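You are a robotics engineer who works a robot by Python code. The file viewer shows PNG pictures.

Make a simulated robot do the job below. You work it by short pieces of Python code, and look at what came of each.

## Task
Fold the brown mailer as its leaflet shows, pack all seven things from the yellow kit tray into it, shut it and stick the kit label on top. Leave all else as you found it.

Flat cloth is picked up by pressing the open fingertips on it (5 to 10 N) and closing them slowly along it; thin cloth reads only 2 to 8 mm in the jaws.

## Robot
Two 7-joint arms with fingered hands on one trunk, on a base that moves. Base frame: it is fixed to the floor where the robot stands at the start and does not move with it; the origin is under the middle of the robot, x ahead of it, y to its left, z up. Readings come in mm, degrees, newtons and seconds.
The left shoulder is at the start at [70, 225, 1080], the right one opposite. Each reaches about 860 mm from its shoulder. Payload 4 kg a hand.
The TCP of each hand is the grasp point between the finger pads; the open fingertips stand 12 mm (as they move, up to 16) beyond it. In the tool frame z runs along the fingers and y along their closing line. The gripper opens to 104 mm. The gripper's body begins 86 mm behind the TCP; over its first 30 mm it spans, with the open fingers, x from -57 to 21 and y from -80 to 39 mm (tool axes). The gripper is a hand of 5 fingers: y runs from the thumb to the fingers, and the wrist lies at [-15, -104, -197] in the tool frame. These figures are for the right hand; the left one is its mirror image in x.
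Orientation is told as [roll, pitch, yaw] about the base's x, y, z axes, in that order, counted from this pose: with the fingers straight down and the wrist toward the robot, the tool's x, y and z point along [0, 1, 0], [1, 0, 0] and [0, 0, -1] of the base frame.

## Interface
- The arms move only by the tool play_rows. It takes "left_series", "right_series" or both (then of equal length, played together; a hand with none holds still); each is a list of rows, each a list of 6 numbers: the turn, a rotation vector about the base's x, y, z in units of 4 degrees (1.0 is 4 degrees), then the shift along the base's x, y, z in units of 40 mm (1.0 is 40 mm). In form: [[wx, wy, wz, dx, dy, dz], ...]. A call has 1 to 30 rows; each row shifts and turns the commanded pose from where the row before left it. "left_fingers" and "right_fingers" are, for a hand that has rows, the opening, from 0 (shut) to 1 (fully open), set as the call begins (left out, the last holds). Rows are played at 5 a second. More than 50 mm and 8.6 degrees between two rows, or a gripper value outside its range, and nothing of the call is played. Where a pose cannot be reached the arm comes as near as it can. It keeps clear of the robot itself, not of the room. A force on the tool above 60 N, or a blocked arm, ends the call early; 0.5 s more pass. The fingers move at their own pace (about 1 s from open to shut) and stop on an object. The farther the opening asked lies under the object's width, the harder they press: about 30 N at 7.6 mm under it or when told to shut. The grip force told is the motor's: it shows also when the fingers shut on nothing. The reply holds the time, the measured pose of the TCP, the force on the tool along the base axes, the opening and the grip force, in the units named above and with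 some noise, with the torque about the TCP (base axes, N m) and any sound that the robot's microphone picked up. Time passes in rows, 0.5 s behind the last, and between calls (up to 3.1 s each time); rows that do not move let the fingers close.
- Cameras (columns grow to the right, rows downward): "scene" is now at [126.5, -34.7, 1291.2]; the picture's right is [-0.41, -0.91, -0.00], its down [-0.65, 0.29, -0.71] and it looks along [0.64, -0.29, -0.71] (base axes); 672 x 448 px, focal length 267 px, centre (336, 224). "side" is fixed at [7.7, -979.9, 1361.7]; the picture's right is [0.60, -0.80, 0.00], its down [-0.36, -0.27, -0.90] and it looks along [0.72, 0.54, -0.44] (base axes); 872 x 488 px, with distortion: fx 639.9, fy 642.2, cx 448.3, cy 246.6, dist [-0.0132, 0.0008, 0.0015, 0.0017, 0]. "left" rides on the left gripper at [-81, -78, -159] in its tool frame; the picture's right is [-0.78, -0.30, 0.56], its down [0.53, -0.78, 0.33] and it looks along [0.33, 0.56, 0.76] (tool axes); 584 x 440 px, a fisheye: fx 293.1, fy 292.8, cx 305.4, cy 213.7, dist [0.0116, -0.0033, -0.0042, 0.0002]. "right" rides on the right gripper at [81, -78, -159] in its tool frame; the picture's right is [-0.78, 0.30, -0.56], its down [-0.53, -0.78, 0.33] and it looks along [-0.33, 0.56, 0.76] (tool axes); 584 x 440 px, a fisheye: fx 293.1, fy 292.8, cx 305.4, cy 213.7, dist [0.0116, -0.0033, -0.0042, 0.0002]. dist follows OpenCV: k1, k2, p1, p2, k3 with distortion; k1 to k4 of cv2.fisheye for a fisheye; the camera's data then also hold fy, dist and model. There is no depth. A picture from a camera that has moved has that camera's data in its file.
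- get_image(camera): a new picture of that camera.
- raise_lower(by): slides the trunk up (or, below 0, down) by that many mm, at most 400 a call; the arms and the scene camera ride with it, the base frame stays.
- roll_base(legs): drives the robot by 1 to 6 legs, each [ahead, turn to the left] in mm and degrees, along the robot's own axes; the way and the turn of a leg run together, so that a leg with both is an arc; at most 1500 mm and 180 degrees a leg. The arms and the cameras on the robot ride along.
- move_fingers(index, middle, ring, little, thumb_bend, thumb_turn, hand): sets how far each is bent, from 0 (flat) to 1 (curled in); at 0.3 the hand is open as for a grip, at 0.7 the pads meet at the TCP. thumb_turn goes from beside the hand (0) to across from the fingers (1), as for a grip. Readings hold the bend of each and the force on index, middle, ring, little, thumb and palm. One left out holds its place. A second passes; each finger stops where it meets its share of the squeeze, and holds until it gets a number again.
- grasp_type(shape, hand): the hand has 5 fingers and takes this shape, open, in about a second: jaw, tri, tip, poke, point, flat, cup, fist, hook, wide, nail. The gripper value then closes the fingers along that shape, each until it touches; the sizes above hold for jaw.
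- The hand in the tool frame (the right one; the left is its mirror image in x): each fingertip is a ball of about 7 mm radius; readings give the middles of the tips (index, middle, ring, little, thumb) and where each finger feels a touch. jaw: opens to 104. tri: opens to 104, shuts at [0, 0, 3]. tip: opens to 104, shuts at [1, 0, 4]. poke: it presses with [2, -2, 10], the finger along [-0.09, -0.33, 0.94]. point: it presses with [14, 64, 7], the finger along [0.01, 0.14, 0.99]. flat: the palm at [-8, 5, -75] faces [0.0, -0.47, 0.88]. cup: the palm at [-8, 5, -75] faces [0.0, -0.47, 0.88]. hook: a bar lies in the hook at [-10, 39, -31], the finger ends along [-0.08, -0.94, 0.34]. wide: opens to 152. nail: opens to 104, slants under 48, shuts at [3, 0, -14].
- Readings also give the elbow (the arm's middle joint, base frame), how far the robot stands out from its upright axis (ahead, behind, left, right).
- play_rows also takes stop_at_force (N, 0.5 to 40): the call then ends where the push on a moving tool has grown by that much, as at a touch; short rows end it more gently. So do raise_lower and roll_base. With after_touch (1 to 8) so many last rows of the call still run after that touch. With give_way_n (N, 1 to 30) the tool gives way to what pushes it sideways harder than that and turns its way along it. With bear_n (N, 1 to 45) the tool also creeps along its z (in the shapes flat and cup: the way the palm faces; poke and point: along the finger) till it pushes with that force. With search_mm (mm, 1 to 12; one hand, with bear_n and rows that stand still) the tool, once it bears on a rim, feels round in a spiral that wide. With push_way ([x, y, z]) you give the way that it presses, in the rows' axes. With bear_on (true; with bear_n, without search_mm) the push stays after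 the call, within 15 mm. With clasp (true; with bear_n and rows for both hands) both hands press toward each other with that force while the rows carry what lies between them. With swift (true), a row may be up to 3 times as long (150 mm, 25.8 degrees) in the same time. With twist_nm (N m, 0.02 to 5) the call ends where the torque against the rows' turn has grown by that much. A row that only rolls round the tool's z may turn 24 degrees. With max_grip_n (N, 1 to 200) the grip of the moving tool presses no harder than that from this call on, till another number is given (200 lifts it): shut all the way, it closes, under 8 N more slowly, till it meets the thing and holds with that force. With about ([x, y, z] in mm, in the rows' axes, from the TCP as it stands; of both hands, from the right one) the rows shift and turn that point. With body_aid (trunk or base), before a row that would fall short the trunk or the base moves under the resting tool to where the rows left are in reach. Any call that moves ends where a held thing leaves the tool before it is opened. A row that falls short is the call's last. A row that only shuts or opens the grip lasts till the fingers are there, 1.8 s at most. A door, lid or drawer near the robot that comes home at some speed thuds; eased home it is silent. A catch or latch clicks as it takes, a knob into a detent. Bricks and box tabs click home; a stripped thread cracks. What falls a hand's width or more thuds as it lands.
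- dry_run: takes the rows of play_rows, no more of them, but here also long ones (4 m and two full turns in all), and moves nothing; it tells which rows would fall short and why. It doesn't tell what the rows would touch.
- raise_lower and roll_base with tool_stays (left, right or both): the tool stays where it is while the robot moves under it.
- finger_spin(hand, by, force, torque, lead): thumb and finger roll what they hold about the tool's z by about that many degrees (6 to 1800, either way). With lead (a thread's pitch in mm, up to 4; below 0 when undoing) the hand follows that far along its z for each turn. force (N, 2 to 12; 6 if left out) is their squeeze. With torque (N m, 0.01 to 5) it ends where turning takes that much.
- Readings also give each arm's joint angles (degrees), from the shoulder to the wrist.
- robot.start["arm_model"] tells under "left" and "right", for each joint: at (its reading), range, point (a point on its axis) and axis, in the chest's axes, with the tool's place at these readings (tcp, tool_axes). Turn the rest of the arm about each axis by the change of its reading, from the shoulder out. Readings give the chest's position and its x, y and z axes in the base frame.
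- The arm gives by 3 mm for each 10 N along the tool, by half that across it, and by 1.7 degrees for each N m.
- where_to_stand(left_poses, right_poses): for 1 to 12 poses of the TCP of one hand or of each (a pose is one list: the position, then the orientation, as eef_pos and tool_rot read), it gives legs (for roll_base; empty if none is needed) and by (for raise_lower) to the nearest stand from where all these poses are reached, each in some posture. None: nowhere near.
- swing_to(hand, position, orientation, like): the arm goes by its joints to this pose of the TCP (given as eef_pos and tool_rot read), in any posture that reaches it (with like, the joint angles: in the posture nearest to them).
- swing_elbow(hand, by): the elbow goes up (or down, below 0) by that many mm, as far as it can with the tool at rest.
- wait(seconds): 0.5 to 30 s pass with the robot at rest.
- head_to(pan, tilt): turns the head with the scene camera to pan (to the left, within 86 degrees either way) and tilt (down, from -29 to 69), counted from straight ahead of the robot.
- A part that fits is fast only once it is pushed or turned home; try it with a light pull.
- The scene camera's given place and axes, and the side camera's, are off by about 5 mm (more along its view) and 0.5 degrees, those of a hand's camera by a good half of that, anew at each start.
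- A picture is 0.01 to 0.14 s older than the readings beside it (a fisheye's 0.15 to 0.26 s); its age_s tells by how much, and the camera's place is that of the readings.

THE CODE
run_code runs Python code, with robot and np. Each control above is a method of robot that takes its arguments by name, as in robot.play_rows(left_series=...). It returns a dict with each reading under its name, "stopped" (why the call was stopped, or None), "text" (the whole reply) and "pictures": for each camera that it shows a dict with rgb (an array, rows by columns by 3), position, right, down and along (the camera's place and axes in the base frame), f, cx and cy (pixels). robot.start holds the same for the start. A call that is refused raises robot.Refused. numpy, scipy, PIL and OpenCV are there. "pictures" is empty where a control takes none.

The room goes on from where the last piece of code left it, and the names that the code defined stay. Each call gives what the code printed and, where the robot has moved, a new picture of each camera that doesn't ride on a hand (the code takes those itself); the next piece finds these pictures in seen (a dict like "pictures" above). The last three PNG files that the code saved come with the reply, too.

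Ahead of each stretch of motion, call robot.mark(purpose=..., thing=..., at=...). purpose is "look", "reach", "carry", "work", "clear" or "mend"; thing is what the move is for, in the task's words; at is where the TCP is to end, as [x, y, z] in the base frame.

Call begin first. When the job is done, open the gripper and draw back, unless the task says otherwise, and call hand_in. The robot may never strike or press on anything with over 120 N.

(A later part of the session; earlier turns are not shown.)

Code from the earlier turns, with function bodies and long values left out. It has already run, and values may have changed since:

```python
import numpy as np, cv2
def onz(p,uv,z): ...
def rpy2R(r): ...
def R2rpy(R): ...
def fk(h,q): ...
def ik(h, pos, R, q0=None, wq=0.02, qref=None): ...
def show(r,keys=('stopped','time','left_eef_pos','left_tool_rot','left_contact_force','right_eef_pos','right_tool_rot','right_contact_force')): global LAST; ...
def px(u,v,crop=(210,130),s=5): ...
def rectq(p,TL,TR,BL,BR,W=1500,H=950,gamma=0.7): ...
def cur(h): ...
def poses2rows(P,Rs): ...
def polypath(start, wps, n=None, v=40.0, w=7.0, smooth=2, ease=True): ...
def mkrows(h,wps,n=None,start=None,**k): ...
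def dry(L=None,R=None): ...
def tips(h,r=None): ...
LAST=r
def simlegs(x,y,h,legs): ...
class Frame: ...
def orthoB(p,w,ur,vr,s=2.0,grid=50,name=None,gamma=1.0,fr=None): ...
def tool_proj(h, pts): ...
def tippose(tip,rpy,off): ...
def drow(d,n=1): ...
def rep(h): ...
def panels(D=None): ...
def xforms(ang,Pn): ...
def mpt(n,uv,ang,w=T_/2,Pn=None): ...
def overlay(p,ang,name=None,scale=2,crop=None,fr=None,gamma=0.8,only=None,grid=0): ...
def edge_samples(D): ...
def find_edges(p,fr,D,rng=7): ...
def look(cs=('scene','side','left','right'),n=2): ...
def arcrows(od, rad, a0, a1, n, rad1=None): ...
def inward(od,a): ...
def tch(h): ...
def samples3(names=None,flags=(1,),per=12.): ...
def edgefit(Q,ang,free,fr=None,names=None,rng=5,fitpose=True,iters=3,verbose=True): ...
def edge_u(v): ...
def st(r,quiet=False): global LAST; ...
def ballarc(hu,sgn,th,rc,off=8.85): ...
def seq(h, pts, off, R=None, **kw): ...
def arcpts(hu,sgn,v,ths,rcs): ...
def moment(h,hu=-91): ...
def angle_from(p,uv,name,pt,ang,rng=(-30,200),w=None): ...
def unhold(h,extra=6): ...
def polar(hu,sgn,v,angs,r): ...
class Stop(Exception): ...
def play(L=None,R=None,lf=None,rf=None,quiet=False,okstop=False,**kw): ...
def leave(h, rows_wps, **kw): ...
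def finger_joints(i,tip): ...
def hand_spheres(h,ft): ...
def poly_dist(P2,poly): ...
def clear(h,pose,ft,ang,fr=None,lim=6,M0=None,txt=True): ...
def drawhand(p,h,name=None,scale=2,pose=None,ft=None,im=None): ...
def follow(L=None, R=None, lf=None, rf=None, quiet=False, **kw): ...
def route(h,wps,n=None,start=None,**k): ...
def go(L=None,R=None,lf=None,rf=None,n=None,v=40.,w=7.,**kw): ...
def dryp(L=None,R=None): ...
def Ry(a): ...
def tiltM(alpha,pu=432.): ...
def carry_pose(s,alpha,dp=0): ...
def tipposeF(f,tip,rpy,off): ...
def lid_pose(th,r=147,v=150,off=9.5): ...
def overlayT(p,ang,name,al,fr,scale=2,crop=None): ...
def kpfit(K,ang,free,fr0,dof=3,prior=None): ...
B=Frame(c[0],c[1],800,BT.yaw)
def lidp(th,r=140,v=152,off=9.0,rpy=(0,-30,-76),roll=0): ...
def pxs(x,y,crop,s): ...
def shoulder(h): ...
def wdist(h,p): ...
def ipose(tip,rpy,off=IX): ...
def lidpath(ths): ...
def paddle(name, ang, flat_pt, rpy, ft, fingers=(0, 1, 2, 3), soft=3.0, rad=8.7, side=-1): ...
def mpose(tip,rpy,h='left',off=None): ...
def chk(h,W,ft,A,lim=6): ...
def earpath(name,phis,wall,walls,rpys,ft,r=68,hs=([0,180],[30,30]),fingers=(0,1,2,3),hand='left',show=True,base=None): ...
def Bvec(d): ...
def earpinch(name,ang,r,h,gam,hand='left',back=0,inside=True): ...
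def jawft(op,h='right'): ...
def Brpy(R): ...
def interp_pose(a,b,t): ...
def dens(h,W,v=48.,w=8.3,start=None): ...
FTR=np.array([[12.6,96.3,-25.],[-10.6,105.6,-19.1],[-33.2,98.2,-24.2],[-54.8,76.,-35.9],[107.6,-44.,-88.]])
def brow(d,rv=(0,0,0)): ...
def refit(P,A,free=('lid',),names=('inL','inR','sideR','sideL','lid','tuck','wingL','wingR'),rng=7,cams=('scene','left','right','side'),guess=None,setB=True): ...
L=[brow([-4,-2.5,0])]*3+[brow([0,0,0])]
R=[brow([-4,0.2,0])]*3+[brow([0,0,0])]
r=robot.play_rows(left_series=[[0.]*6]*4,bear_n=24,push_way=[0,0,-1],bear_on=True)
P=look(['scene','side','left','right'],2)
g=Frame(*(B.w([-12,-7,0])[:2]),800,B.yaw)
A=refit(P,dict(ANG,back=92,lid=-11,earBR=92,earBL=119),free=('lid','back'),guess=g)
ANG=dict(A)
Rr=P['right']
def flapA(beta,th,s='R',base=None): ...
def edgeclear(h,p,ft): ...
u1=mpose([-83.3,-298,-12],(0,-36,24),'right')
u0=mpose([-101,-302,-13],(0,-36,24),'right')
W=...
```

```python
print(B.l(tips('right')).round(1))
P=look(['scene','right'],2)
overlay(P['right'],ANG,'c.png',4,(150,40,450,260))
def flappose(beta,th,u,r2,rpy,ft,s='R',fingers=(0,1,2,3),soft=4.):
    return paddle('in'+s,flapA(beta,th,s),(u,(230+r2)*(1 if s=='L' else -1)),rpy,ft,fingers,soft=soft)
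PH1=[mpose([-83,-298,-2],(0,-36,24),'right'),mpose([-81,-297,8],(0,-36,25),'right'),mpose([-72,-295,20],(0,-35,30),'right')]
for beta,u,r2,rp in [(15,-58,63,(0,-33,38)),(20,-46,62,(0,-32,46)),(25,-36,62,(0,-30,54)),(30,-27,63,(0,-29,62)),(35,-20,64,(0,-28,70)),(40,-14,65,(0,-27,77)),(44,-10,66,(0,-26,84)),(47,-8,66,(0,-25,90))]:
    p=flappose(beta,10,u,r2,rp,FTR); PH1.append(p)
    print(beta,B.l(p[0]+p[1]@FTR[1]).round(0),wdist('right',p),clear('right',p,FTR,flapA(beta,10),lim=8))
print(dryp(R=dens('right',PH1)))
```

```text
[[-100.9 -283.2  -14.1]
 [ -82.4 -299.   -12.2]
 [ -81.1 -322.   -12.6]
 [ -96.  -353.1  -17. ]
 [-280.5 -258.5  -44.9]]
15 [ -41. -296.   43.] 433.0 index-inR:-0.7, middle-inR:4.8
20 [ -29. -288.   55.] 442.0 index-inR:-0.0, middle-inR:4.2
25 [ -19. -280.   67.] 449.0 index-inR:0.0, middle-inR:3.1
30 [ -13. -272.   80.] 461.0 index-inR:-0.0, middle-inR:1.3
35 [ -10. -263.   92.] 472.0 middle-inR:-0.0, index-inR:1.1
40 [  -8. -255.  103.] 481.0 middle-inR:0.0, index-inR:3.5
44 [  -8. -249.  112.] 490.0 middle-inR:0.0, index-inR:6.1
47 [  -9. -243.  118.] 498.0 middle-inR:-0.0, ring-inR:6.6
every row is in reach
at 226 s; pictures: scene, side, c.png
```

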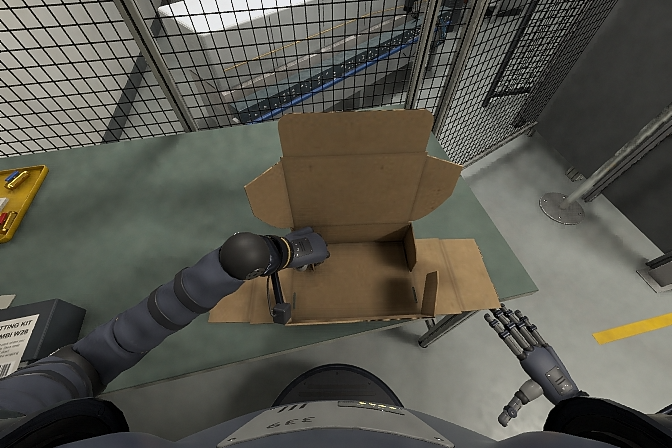

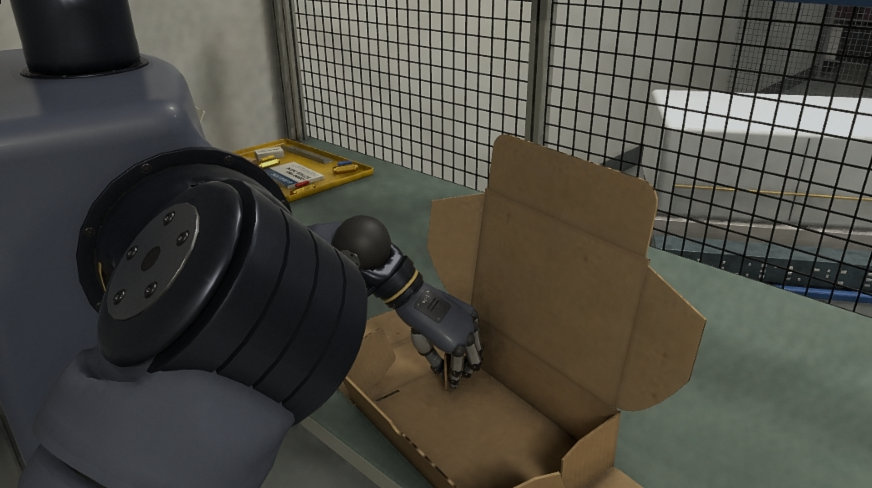

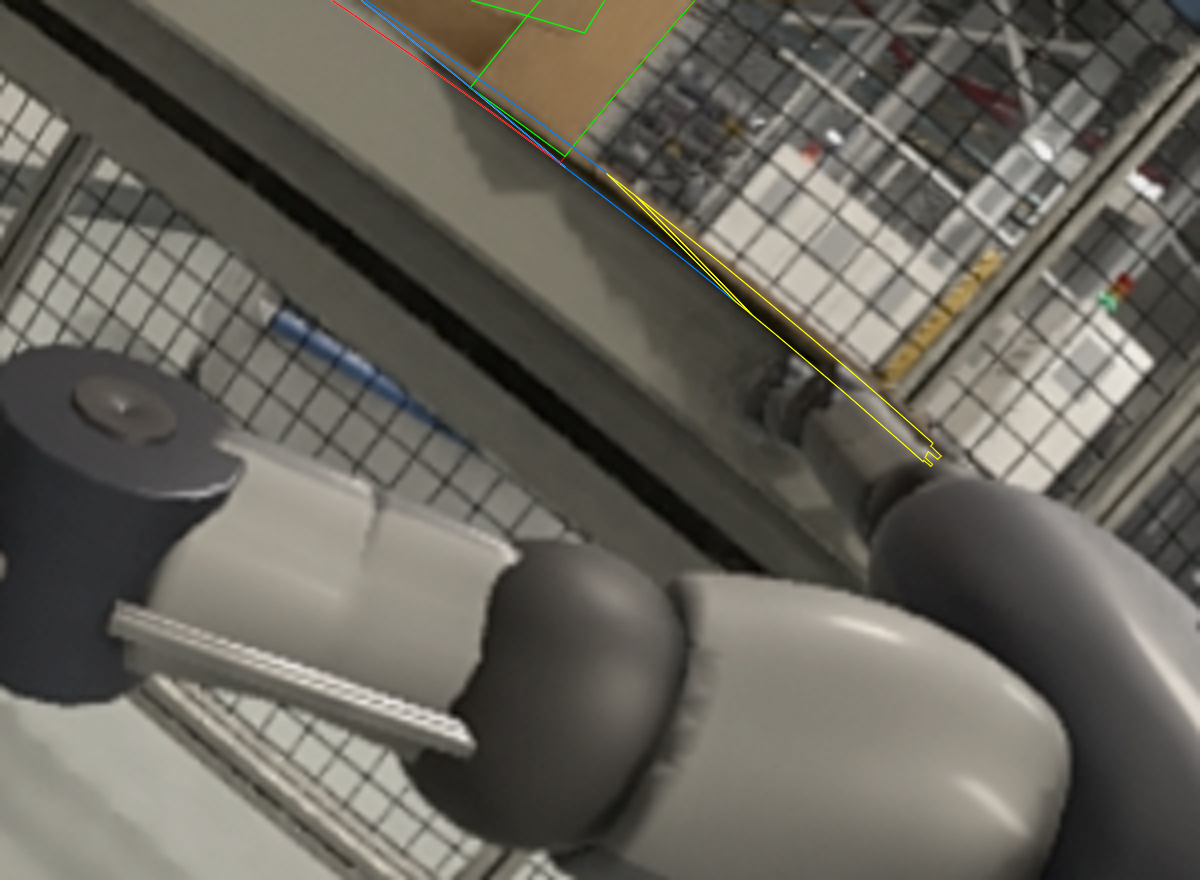

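```python
PH1=[mpose([-82.4,-298.5,-3],(-3,-36,25),'right'),mpose([-81,-298,7],(-6,-36,27),'right'),mpose([-74,-297,17],(-8,-35,31),'right')]
robot.mark(purpose='work',thing='right side wall of the brown mailer',at=flappose(47,10,-8,66,(0,-25,90),FTR)[0].round(0).tolist())
follow(R=dens('right',PH1))
print(B.l(tips('right')).round(1),LAST.get('right_touch'))
if LAST['right_finger forces'][1]+LAST['right_finger forces'][0]<0.3: raise SystemExit('no touch')
PH=[mpose([-59,-296,29],(-8,-34,37),'right')]
for beta,u,r2,rp in [(15,-50,63,(-7,-33,43)),(20,-40,62,(-6,-32,50)),(25,-32,62,(-5,-30,57)),(30,-25,63,(-3,-29,64)),(35,-19,64,(-2,-28,71)),(40,-14,65,(0,-27,78)),(44,-10,66,(0,-26,84)),(47,-8,66,(0,-25,90))]:
    PH.append(flappose(beta,10,u,r2,rp,FTR))
follow(R=dens('right',PH))
print(B.l(tips('right')).round(1),LAST.get('right_touch'))
P=look(['scene','left','right','side'],2)
A=flapA(47,10)
overlay(P['scene'],A,'b.png',4,(280,180,600,380))
overlay(P['left'],A,'a.png',2)
overlay(P['right'],A,'c.png',2)
```

```text
t 226.7
   L [33.2, 96.1, 17.4] [16.5, -0.8, -67.9] F [1.0, 1.0, 22.4] open 0.0 ff [30.6, 4.3, 1.1, 0.1, 25.9, 0.0]
   R [-145.5, -328.0, -60.3] [-8.1, -35.2, 30.8] F [-0.3, 0.4, -0.6] open 168.0 ff [0.0, 1.0, 0.0, 0.1, 0.0, 0.0]
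[[ -96.2 -282.5   13.2]
 [ -77.5 -296.4   17.1]
 [ -75.2 -320.1   19.5]
 [ -89.  -352.    17.9]
 [-275.1 -267.6  -26.6]] [None, [-11.7, 100.8, -36.4], None, None, None]
t 229.0
   L [33.4, 95.9, 17.3] [16.4, -0.7, -67.9] F [-0.9, 2.0, 25.4] open 0.0 ff [33.4, 4.0, 0.9, 0.0, 26.8, 0.0]
   R [-18.9, -332.3, 56.8] [0.3, -24.8, 90.4] F [1.1, -0.1, -0.4] open 168.4 ff [0.0, 1.1, 0.0, 0.1, 0.1, 0.0]
[[ -31.2 -255.4  119.8]
 [  -8.5 -244.7  117.4]
 [  13.5 -252.4  119.5]
 [  36.  -278.9  120.2]
 [-124.6 -413.   119.4]] [None, [-10.4, 113.0, -16.7], None, None, None]
at 229 s; pictures: scene, side, b.png, a.png, c.png
```

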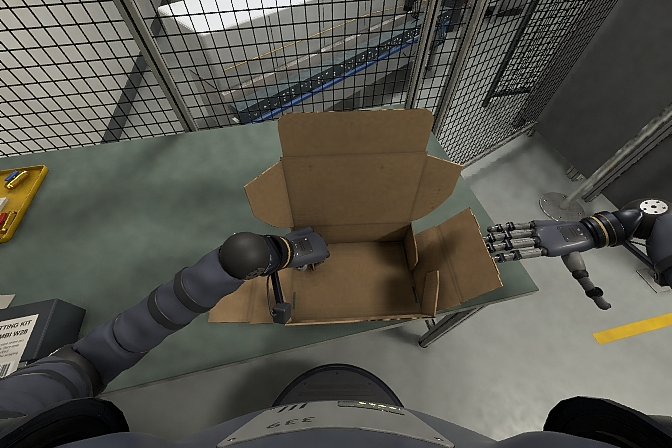

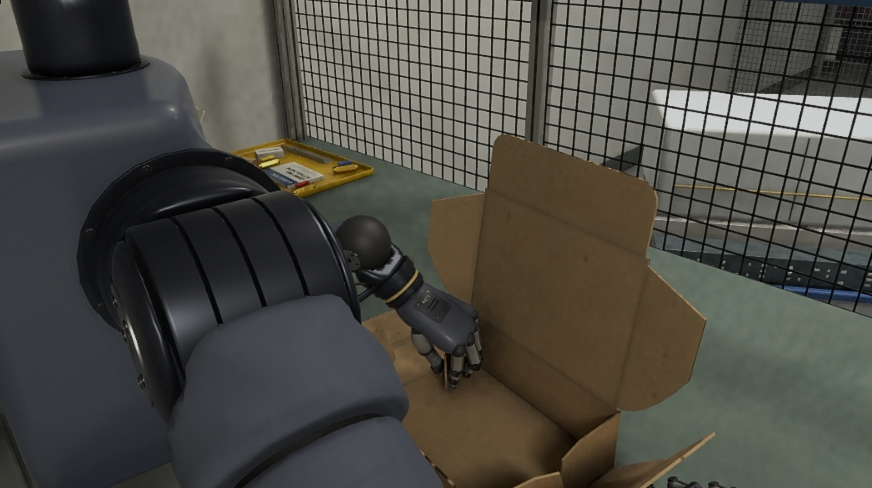

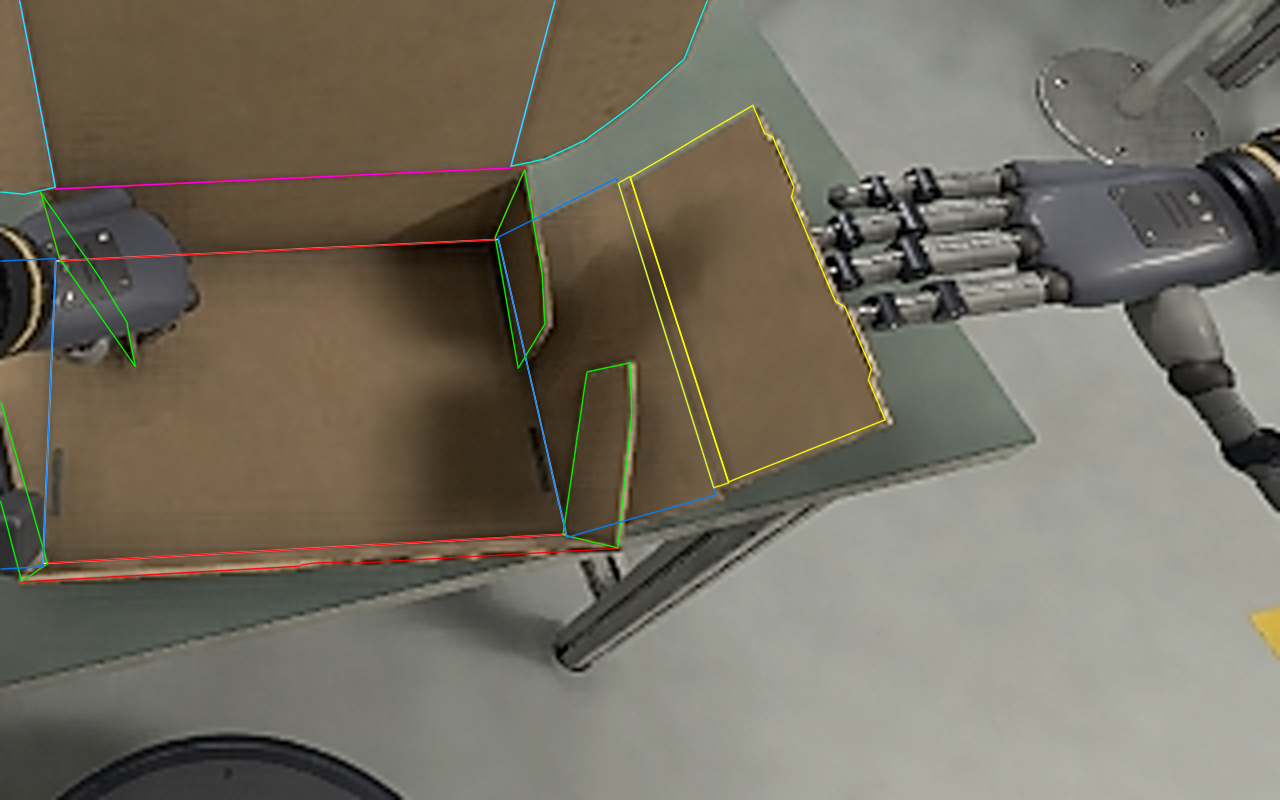

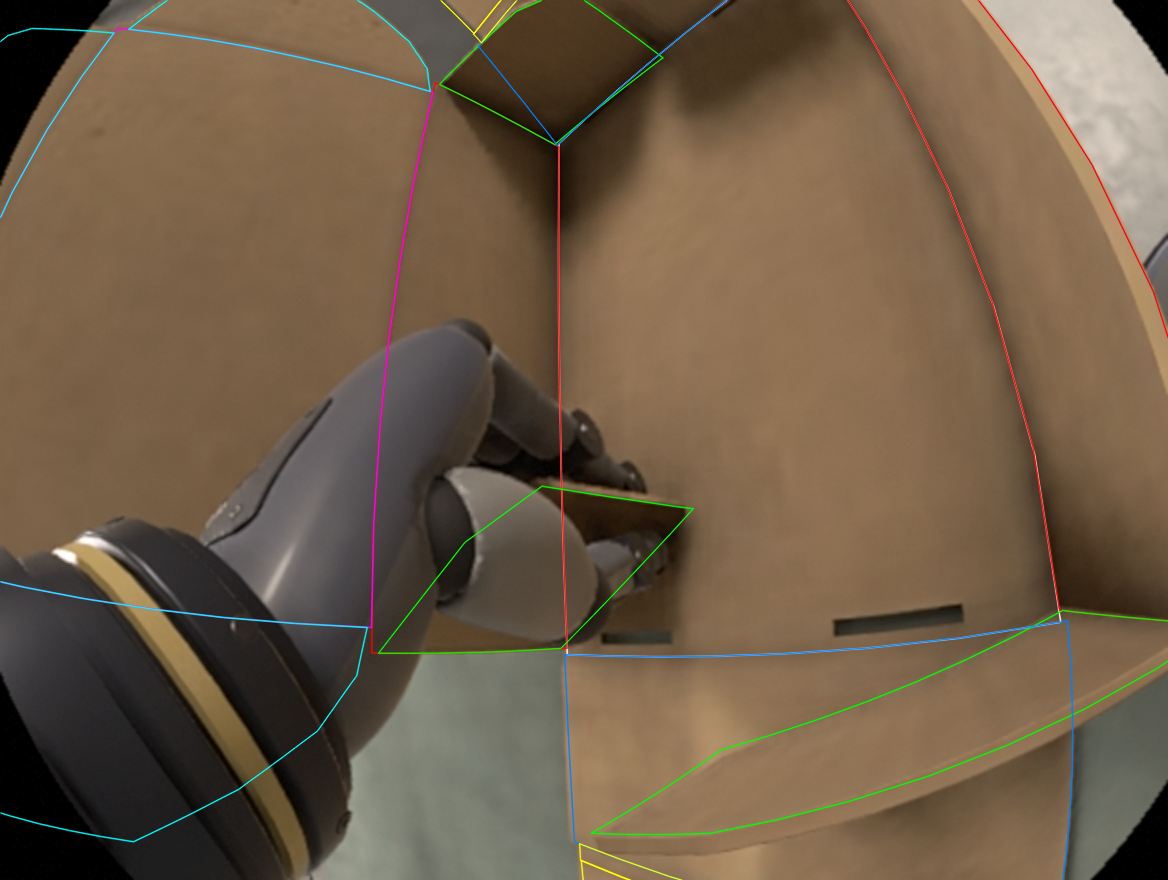

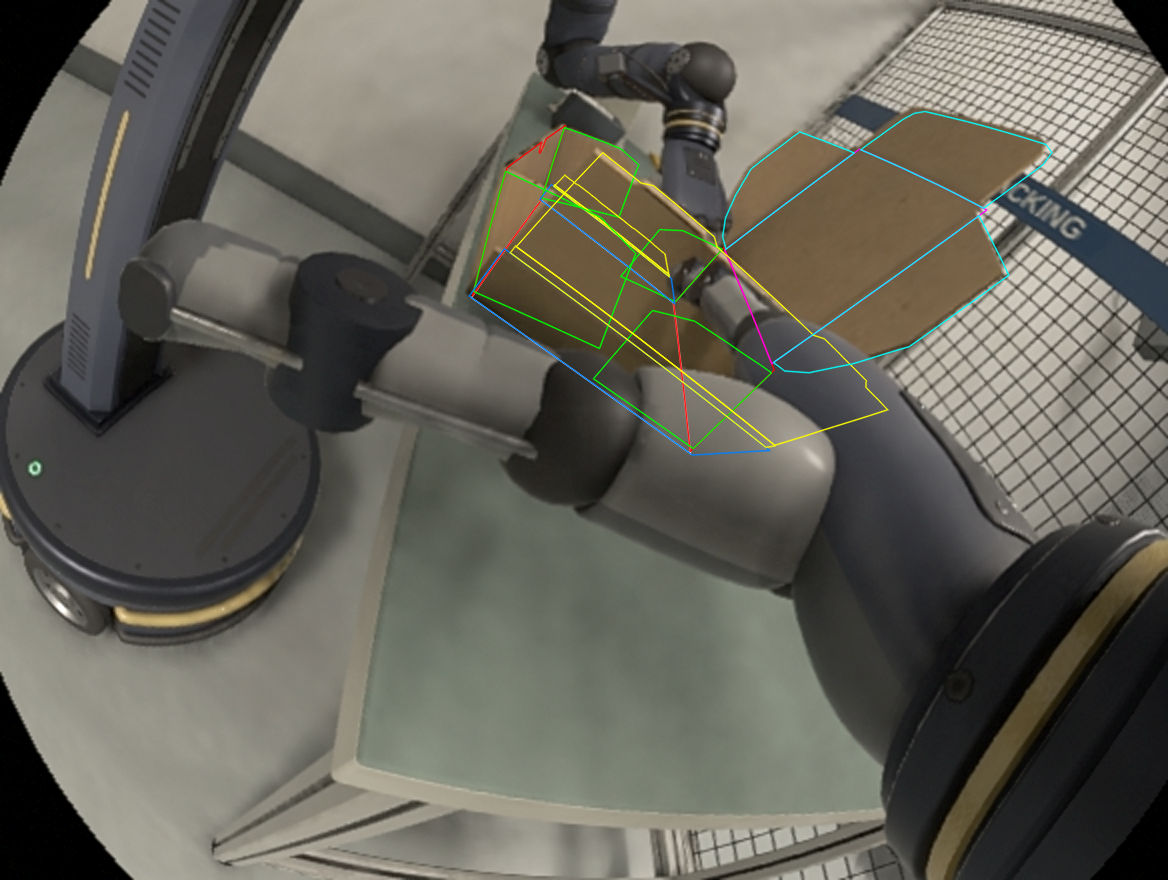

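```python
st(robot.move_fingers(index=0.2,middle=0.2,ring=0.2,little=0.2,thumb_bend=0.7,thumb_turn=1,hand='right'))
print(LAST['right_fingertips'],LAST['right_bend'],LAST.get('right_touch'))
print(B.l(tips('right')).round(1))
P=look(['scene','right','side'],2)
overlay(P['scene'],flapA(50,6),'b.png',4,(280,180,600,380))
overlay(P['right'],flapA(50,6),'c.png',2)
```

```text
t 230.2
   L [33.5, 96.0, 17.4] [16.4, -0.7, -67.9] F [-0.4, 1.3, 23.5] open 0.0 ff [32.1, 4.1, 0.9, 0.0, 26.5, 0.0]
   R [-18.9, -332.0, 56.8] [0.2, -24.9, 90.2] F [-0.0, -1.0, 0.0] open 103.8 ff [0.1, 0.8, 0.0, 0.0, 0.1, 0.0]
[[9.0, 81.7, -10.8], [-10.7, 94.0, -7.0], [-28.1, 76.0, -5.6], [-50.2, 63.4, -24.1], [81.8, -9.8, -29.2]] [0.14, 0.08, 0.18, 0.2, 0.35, 0.29] [None, [-10.5, 100.5, -5.7], None, None, None]
[[ -28.1 -262.5  101. ]
 [  -8.5 -249.6  102.7]
 [   9.  -265.3   93.8]
 [  31.2 -284.4  105.2]
 [-100.5 -353.6   79.4]]
at 231 s; pictures: scene, side, b.png, c.png
```

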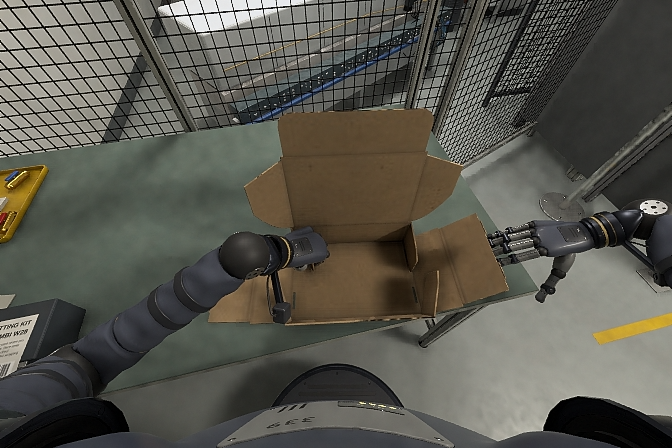

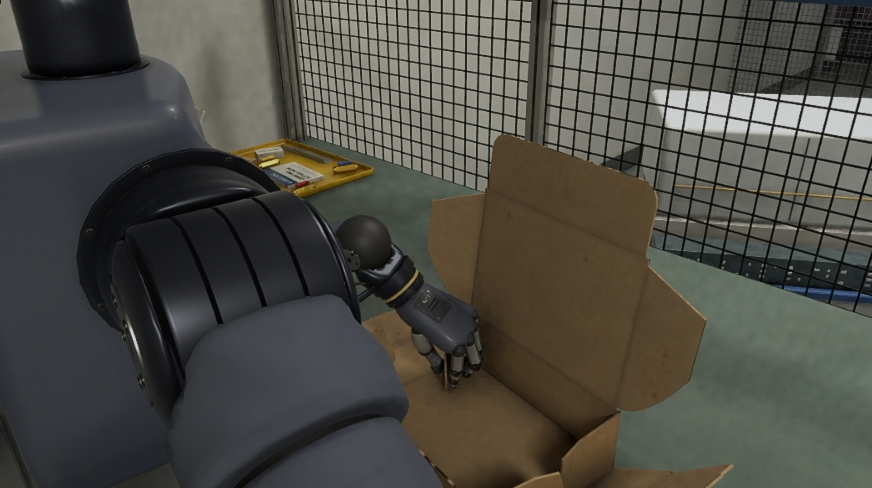

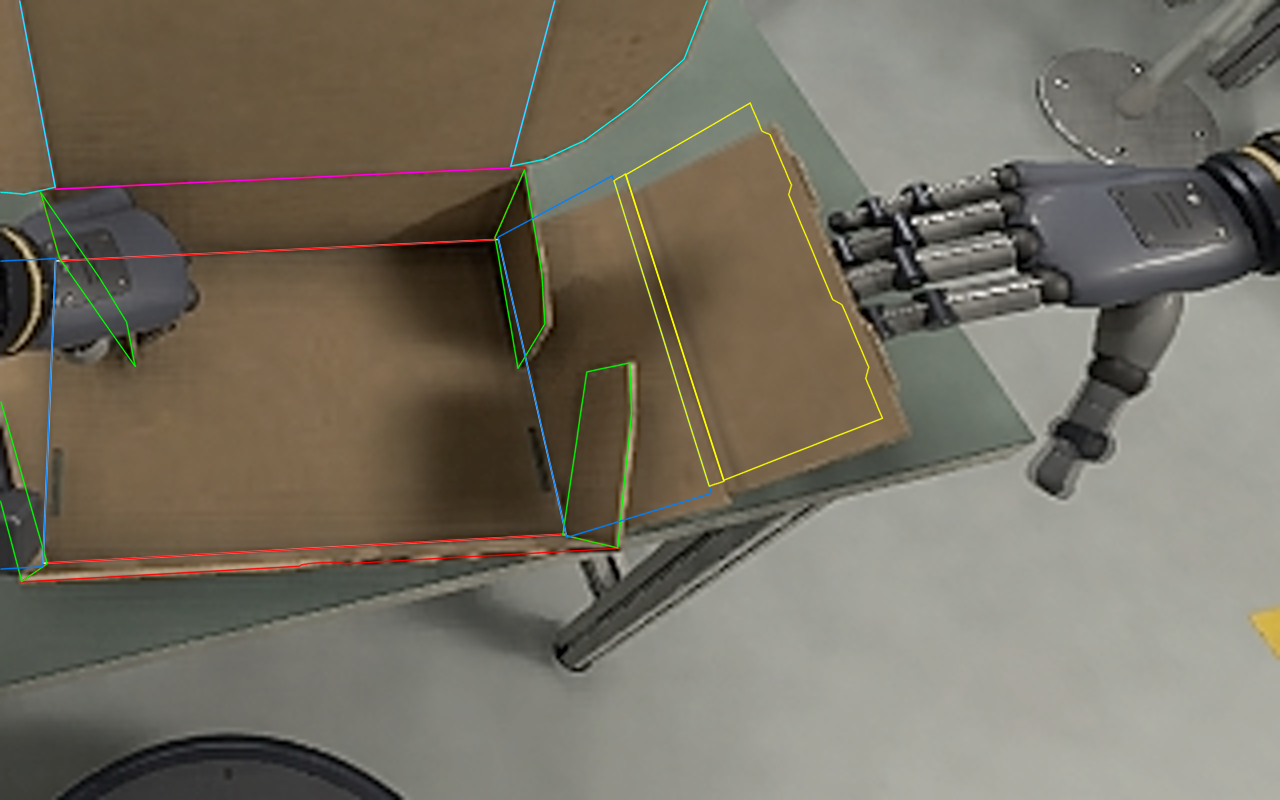

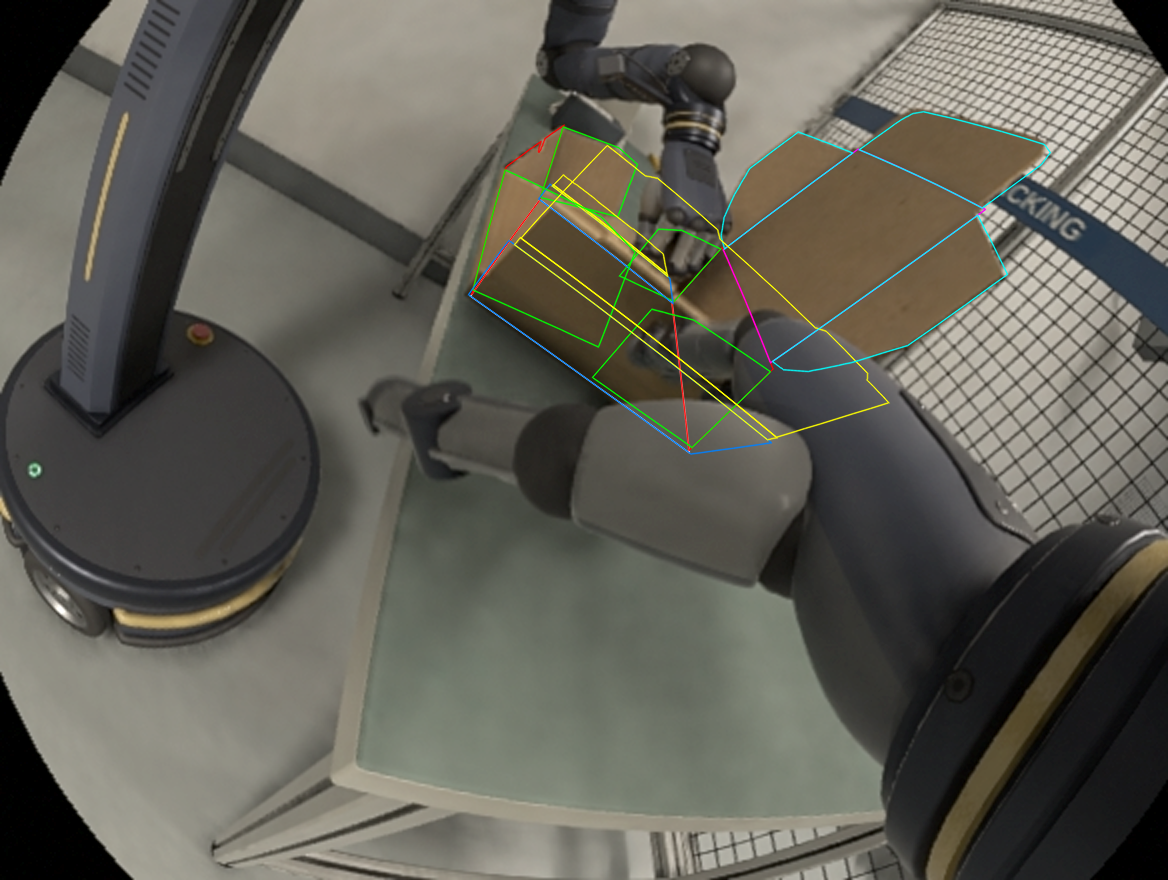

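```python
r=robot.get_image(camera='right')
print([k for k in r if k not in('pictures','text')][:8])
if 'right_fingertips' in r: st(r); print(r['right_fingertips'],r['right_bend'],r.get('right_touch'))
overlay(look(['right'],1)['right'],flapA(42,6),'c.png',2)
```

```text
['stopped', 'taken']
at 231 s; pictures: c.png
```

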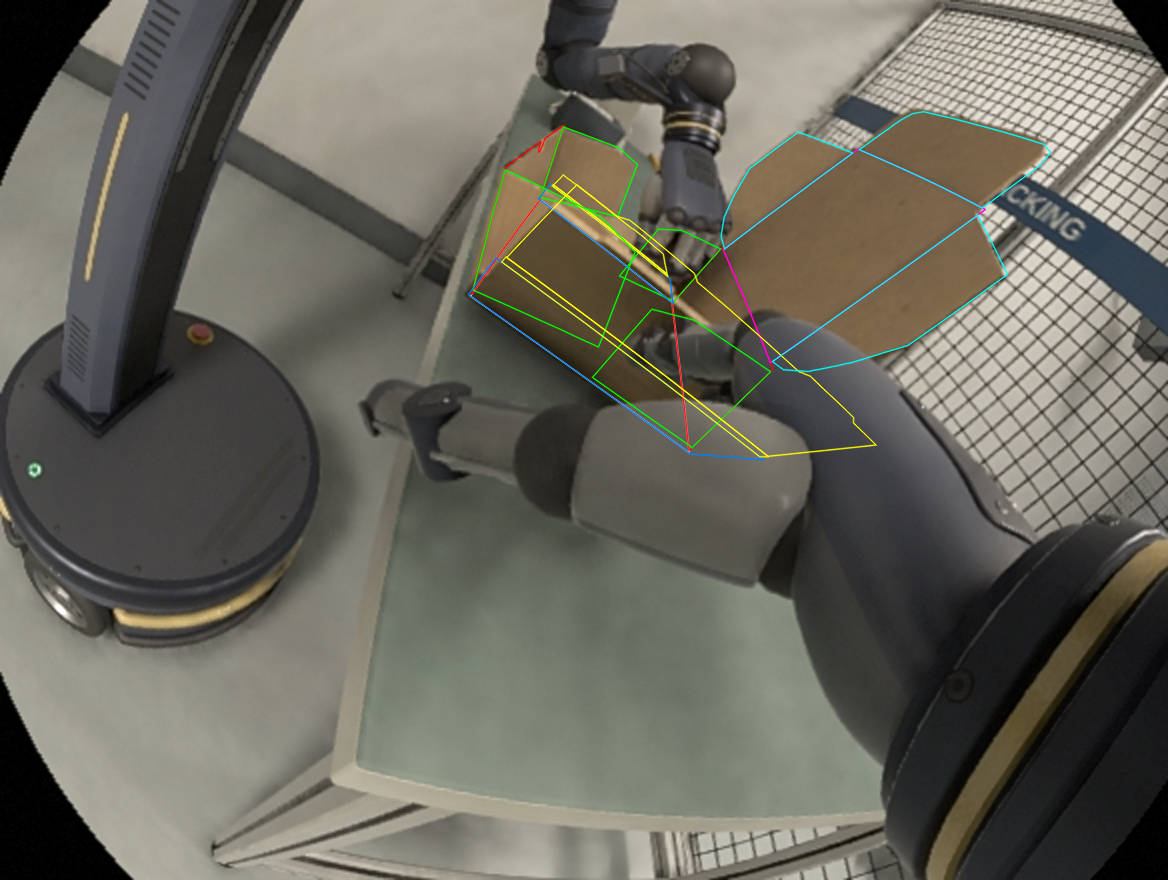

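```python
r=robot.wait(seconds=0.5); st(r); print(r['right_fingertips'],r['right_bend'],r.get('right_touch'))
```

```text
t 231.6
   L [33.5, 96.0, 17.4] [16.4, -0.7, -67.9] F [-0.1, 1.5, 22.0] open 0.0 ff [32.0, 4.1, 1.0, 0.0, 26.5, 0.0]
   R [-18.8, -331.9, 56.9] [0.2, -24.9, 90.2] F [-0.2, -0.7, -0.3] open 91.5 ff [0.0, 0.0, 0.5, 0.0, 0.0, 0.0]
[[7.5, 70.6, -1.8], [-11.0, 70.6, 4.0], [-29.4, 72.9, -5.8], [-50.9, 64.3, -23.4], [71.9, -13.0, -18.2]] [0.21, 0.23, 0.21, 0.19, 0.33, 0.37] [None, None, [-30.0, 77.2, -23.1], None, None]
at 232 s; pictures: scene, side
```

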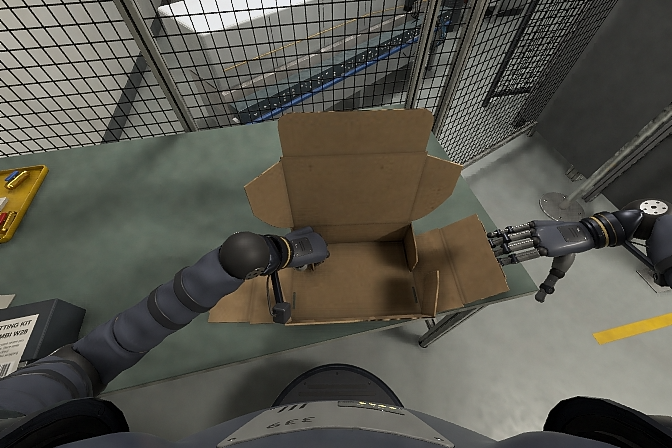

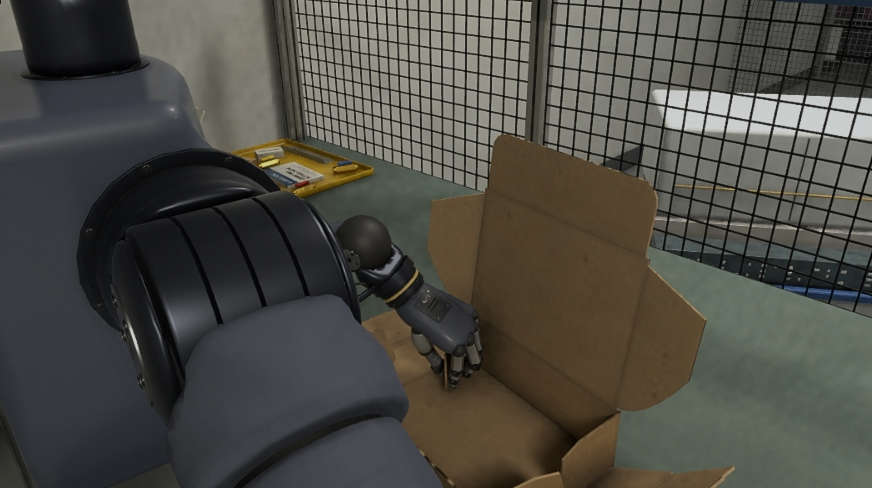

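```python
r=robot.move_fingers(thumb_bend=0.7,thumb_turn=1,hand='right'); st(r); print(r['right_fingertips'],r['right_bend'],r.get('right_touch'))
```

```text
t 232.9
   L [33.5, 96.0, 17.4] [16.4, -0.7, -67.9] F [-0.6, 2.2, 22.8] open 0.0 ff [32.2, 4.0, 0.9, 0.0, 26.3, 0.0]
   R [-18.8, -331.9, 56.8] [0.2, -24.8, 90.2] F [-0.7, -0.1, -0.8] open 90.3 ff [0.1, 0.0, 0.5, 0.0, 0.1, 0.0]
[[8.4, 69.5, -2.0], [-11.0, 70.3, 4.8], [-29.3, 73.6, -6.3], [-50.9, 64.3, -23.4], [69.6, -15.3, -15.4]] [0.21, 0.23, 0.2, 0.19, 0.33, 0.41] [None, None, [-29.7, 79.3, -24.3], None, None]
at 233 s; pictures: scene, side
```

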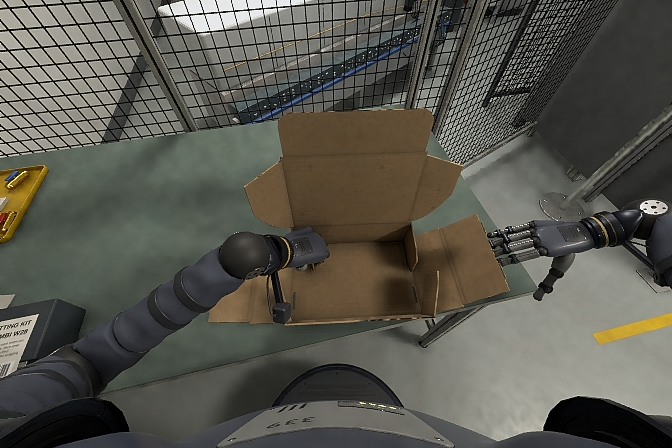

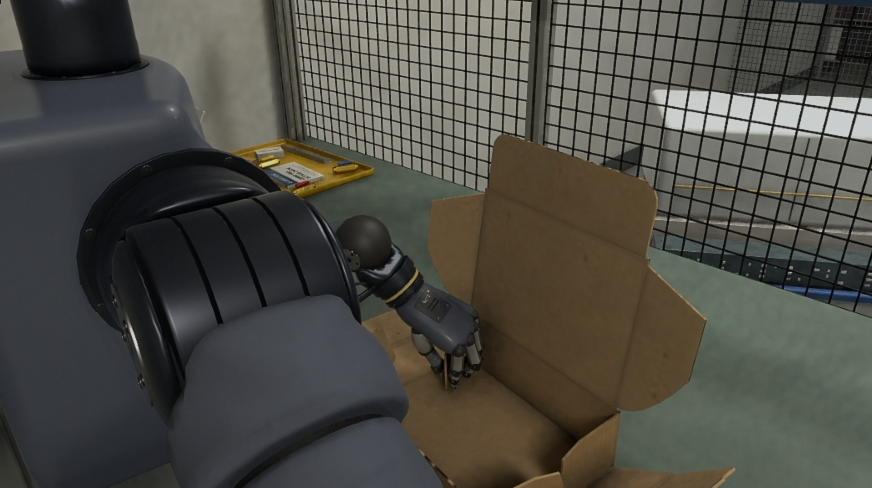

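```python
r=robot.grasp_type(shape='jaw',hand='right'); st(r); print(r['right_fingertips'],r['right_bend'],r.get('right_touch'))
print(B.l(tips('right')).round(1))
P=look(['scene','right','side'],2)
overlay(P['scene'],flapA(38,3),'b.png',4,(280,180,600,380))
OP=0.72; FJ=jawft(OP)
PH2=[]
for beta,th,r2,pit in [(48,5,35,-27),(58,7,45,-31),(69,9,54,-35),(80,10,60,-39),(89,12,63,-42),(91,26,63,-43),(91,42,62,-43),(91,58,61,-41),(91,74,60,-38),(91,90,60,-33),(90,102,61,-27),(90,112,63,-21)]:
    p=flappose(beta,th,-4,r2,(0,pit,90),FJ,fingers=(0,1,2)); PH2.append(p)
    T=B.l(p[0]+FJ@p[1].T)
    print(beta,th,T[1].round(0),T[4].round(0),wdist('right',p),clear('right',p,FJ,flapA(beta,th),lim=8))
print(dryp(R=dens('right',PH2)))
```

```text
t 234.0
   L [33.5, 96.0, 17.4] [16.4, -0.7, -67.9] F [-0.8, 1.0, 23.2] open 0.0 ff [32.2, 4.1, 0.9, 0.0, 26.5, 0.0]
   R [-19.0, -331.8, 56.8] [0.2, -24.9, 90.3] F [0.5, -0.4, -0.4] open 95.8 ff [0.0, 0.5, 0.0, 0.0, 0.0, 0.0]
[[6.5, 59.1, 3.1], [-11.3, 58.5, 3.9], [-26.9, 59.5, 0.0], [-43.7, 58.4, -19.9], [4.8, -58.6, 2.2]] [0.31, 0.3, 0.29, 0.3, 0.34, 0.95] [None, [-11.1, 72.8, -21.0], None, None, None]
[[ -25.8 -276.9   78.9]
 [  -8.  -277.    77.9]
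 [   7.7 -277.7   81.8]
 [  24.6 -286.9   99.3]
 [ -23.5 -384.1   30.1]]
48 5 [  -6. -228.   89.] [ -17. -309.   50.] 459.0 index-inR:-9.8, little-inR:-9.0, middle-inR:-8.7, ring-inR:-8.1
58 7 [  -5. -213.  114.] [ -16. -291.   69.] 452.0 middle-inR:-7.8, ring-inR:-7.3, index-inR:-5.4, little-inR:0.2
69 9 [  -3. -190.  136.] [ -14. -265.   86.] 441.0 middle-inR:-3.1, ring-inR:-1.4, index-inR:-0.6
80 10 [  -2. -162.  150.] [ -13. -233.   95.] 430.0 middle-inR:0.0, index-inR:0.5, ring-inR:1.7
89 12 [  -1. -136.  155.] [ -12. -204.   96.] 422.0 middle-inR:0.0, index-inR:0.6, ring-inR:2.6
91 26 [  -1. -114.  152.] [ -12. -181.   92.] 416.0 middle-inR:0.0, index-inR:0.7, ring-inR:3.4
91 42 [ -0. -98. 143.] [ -11. -165.   83.] 413.0 middle-inR:0.0, index-inR:0.7, ring-inR:3.9
91 58 [ -0. -85. 130.] [ -11. -154.   73.] 410.0 middle-inR:-0.0, index-inR:0.7, ring-inR:4.1, thumb-sideR:7.5
91 74 [ -0. -76. 115.] [ -11. -148.   61.] 407.0 middle-inR:0.0, index-inR:0.7, thumb-sideR:1.2, ring-inR:4.1, thumb-earFR:5.7
91 90 [ -0. -71.  98.] [ -11. -147.   50.] 400.0 thumb-sideR:0.0, middle-inR:-0.0, index-inR:0.6, thumb-earFR:3.0, ring-inR:3.9
90 102 [ -0. -70.  85.] [ -11. -151.   46.] 391.0 middle-inR:-0.0, index-inR:0.6, thumb-sideR:3.3, ring-inR:3.7, thumb-earFR:6.5
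90 112 [ -0. -70.  73.] [ -11. -154.   43.] 382.0 middle-inR:0.0, index-inR:0.5, ring-inR:3.6, thumb-sideR:6.3
every row is in reach
at 234 s; pictures: scene, side, b.png
```

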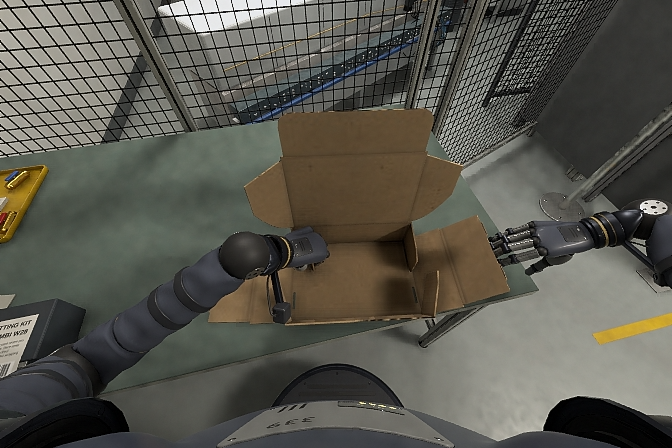

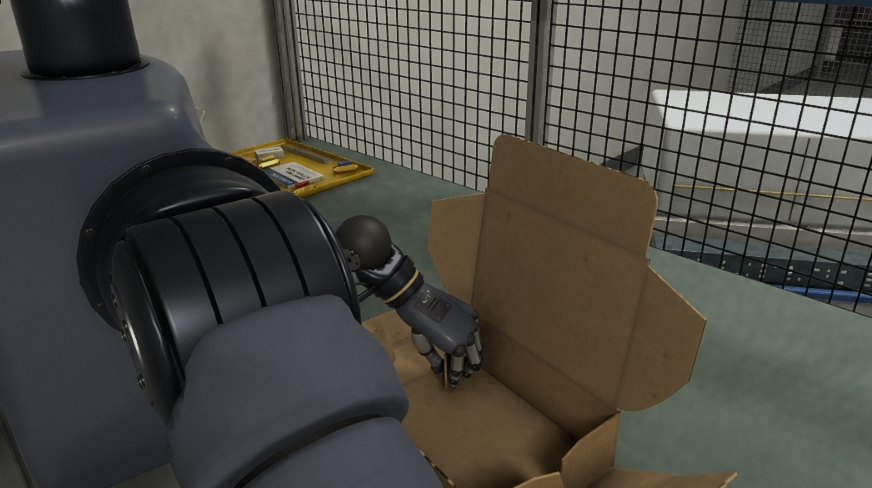

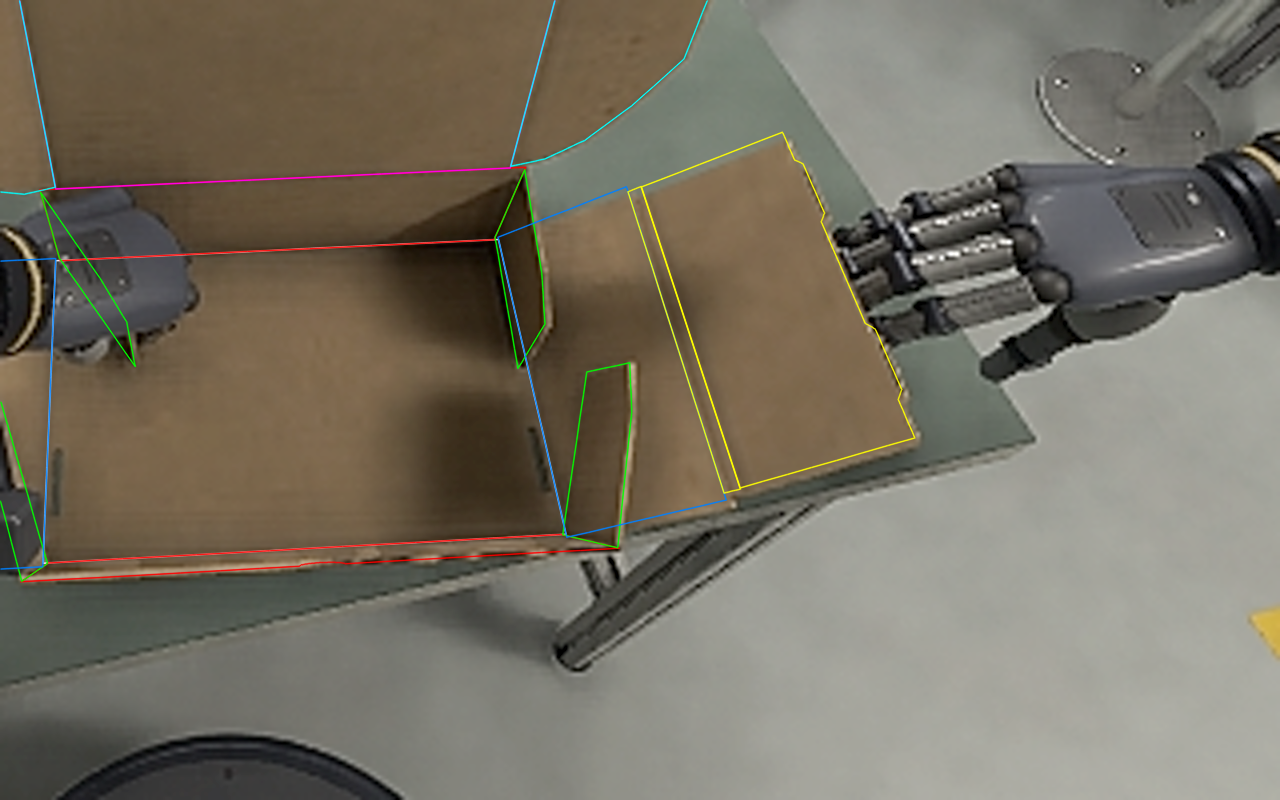

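```python
F1=jawft(1.0)
Pa=[flappose(beta,th,-4,r2,(0,pit,90),F1,fingers=(0,1,2)) for beta,th,r2,pit in [(36,3,60,-28),(45,5,56,-32),(56,7,55,-36),(67,9,57,-39),(77,10,60,-41)]]
for p in Pa: print(B.l(p[0]+F1@p[1].T)[[1,4]].round(0).tolist())
robot.mark(purpose='work',thing='right side wall of the brown mailer',at=PH2[6][0].round(0).tolist())
follow(R=dens('right',Pa))
print(LAST.get('right_touch'))
follow(R=dens('right',PH2[3:7]),rf=OP)
print(B.l(tips('right')).round(1),LAST.get('right_touch'))
P=look(['scene','left','right','side'],2)
A=flapA(91,42)
overlay(P['scene'],A,'b.png',4,(280,180,600,380))
overlay(P['side'],A,'a.png',3,(400,280,800,488))
overlay(P['right'],A,'c.png',2)
```

```text
[[-7.0, -265.0, 83.0], [-18.0, -371.0, 29.0]]
[[-6.0, -246.0, 101.0], [-17.0, -348.0, 39.0]]
[[-5.0, -221.0, 120.0], [-16.0, -319.0, 52.0]]
[[-4.0, -196.0, 137.0], [-15.0, -289.0, 64.0]]
[[-3.0, -170.0, 148.0], [-14.0, -261.0, 72.0]]
t 236.3
   L [33.5, 96.0, 17.4] [16.4, -0.7, -67.9] F [-1.6, 1.9, 22.7] open 0.0 ff [32.7, 4.1, 0.9, 0.0, 26.4, 0.0]
   R [-11.1, -214.9, 109.7] [0.1, -40.7, 90.1] F [-0.8, -0.1, -0.3] open 96.4 ff [0.1, 1.0, 0.0, 0.1, 0.0, 0.0]
[None, [-7.4, 62.9, 12.4], None, None, None]
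t 237.8
   L [33.5, 96.0, 17.4] [16.4, -0.7, -67.9] F [-0.3, 2.7, 22.8] open 0.0 ff [33.0, 4.0, 0.7, 0.1, 26.4, 0.1]
   R [-14.2, -136.2, 116.7] [0.0, -43.4, 89.7] F [0.4, -2.0, 0.9] open 73.0 ff [0.6, 1.7, 0.0, 0.0, 0.0, 0.0]
[[ -19.8 -100.3  144.8]
 [  -3.5 -102.5  142.6]
 [  13.  -103.5  146.8]
 [  29.1 -111.4  159.1]
 [ -15.  -166.8   84. ]] [[9.7, 48.5, 11.2], [-8.4, 43.5, 12.3], None, None, None]
at 238 s; pictures: scene, side, b.png, a.png, c.png
```

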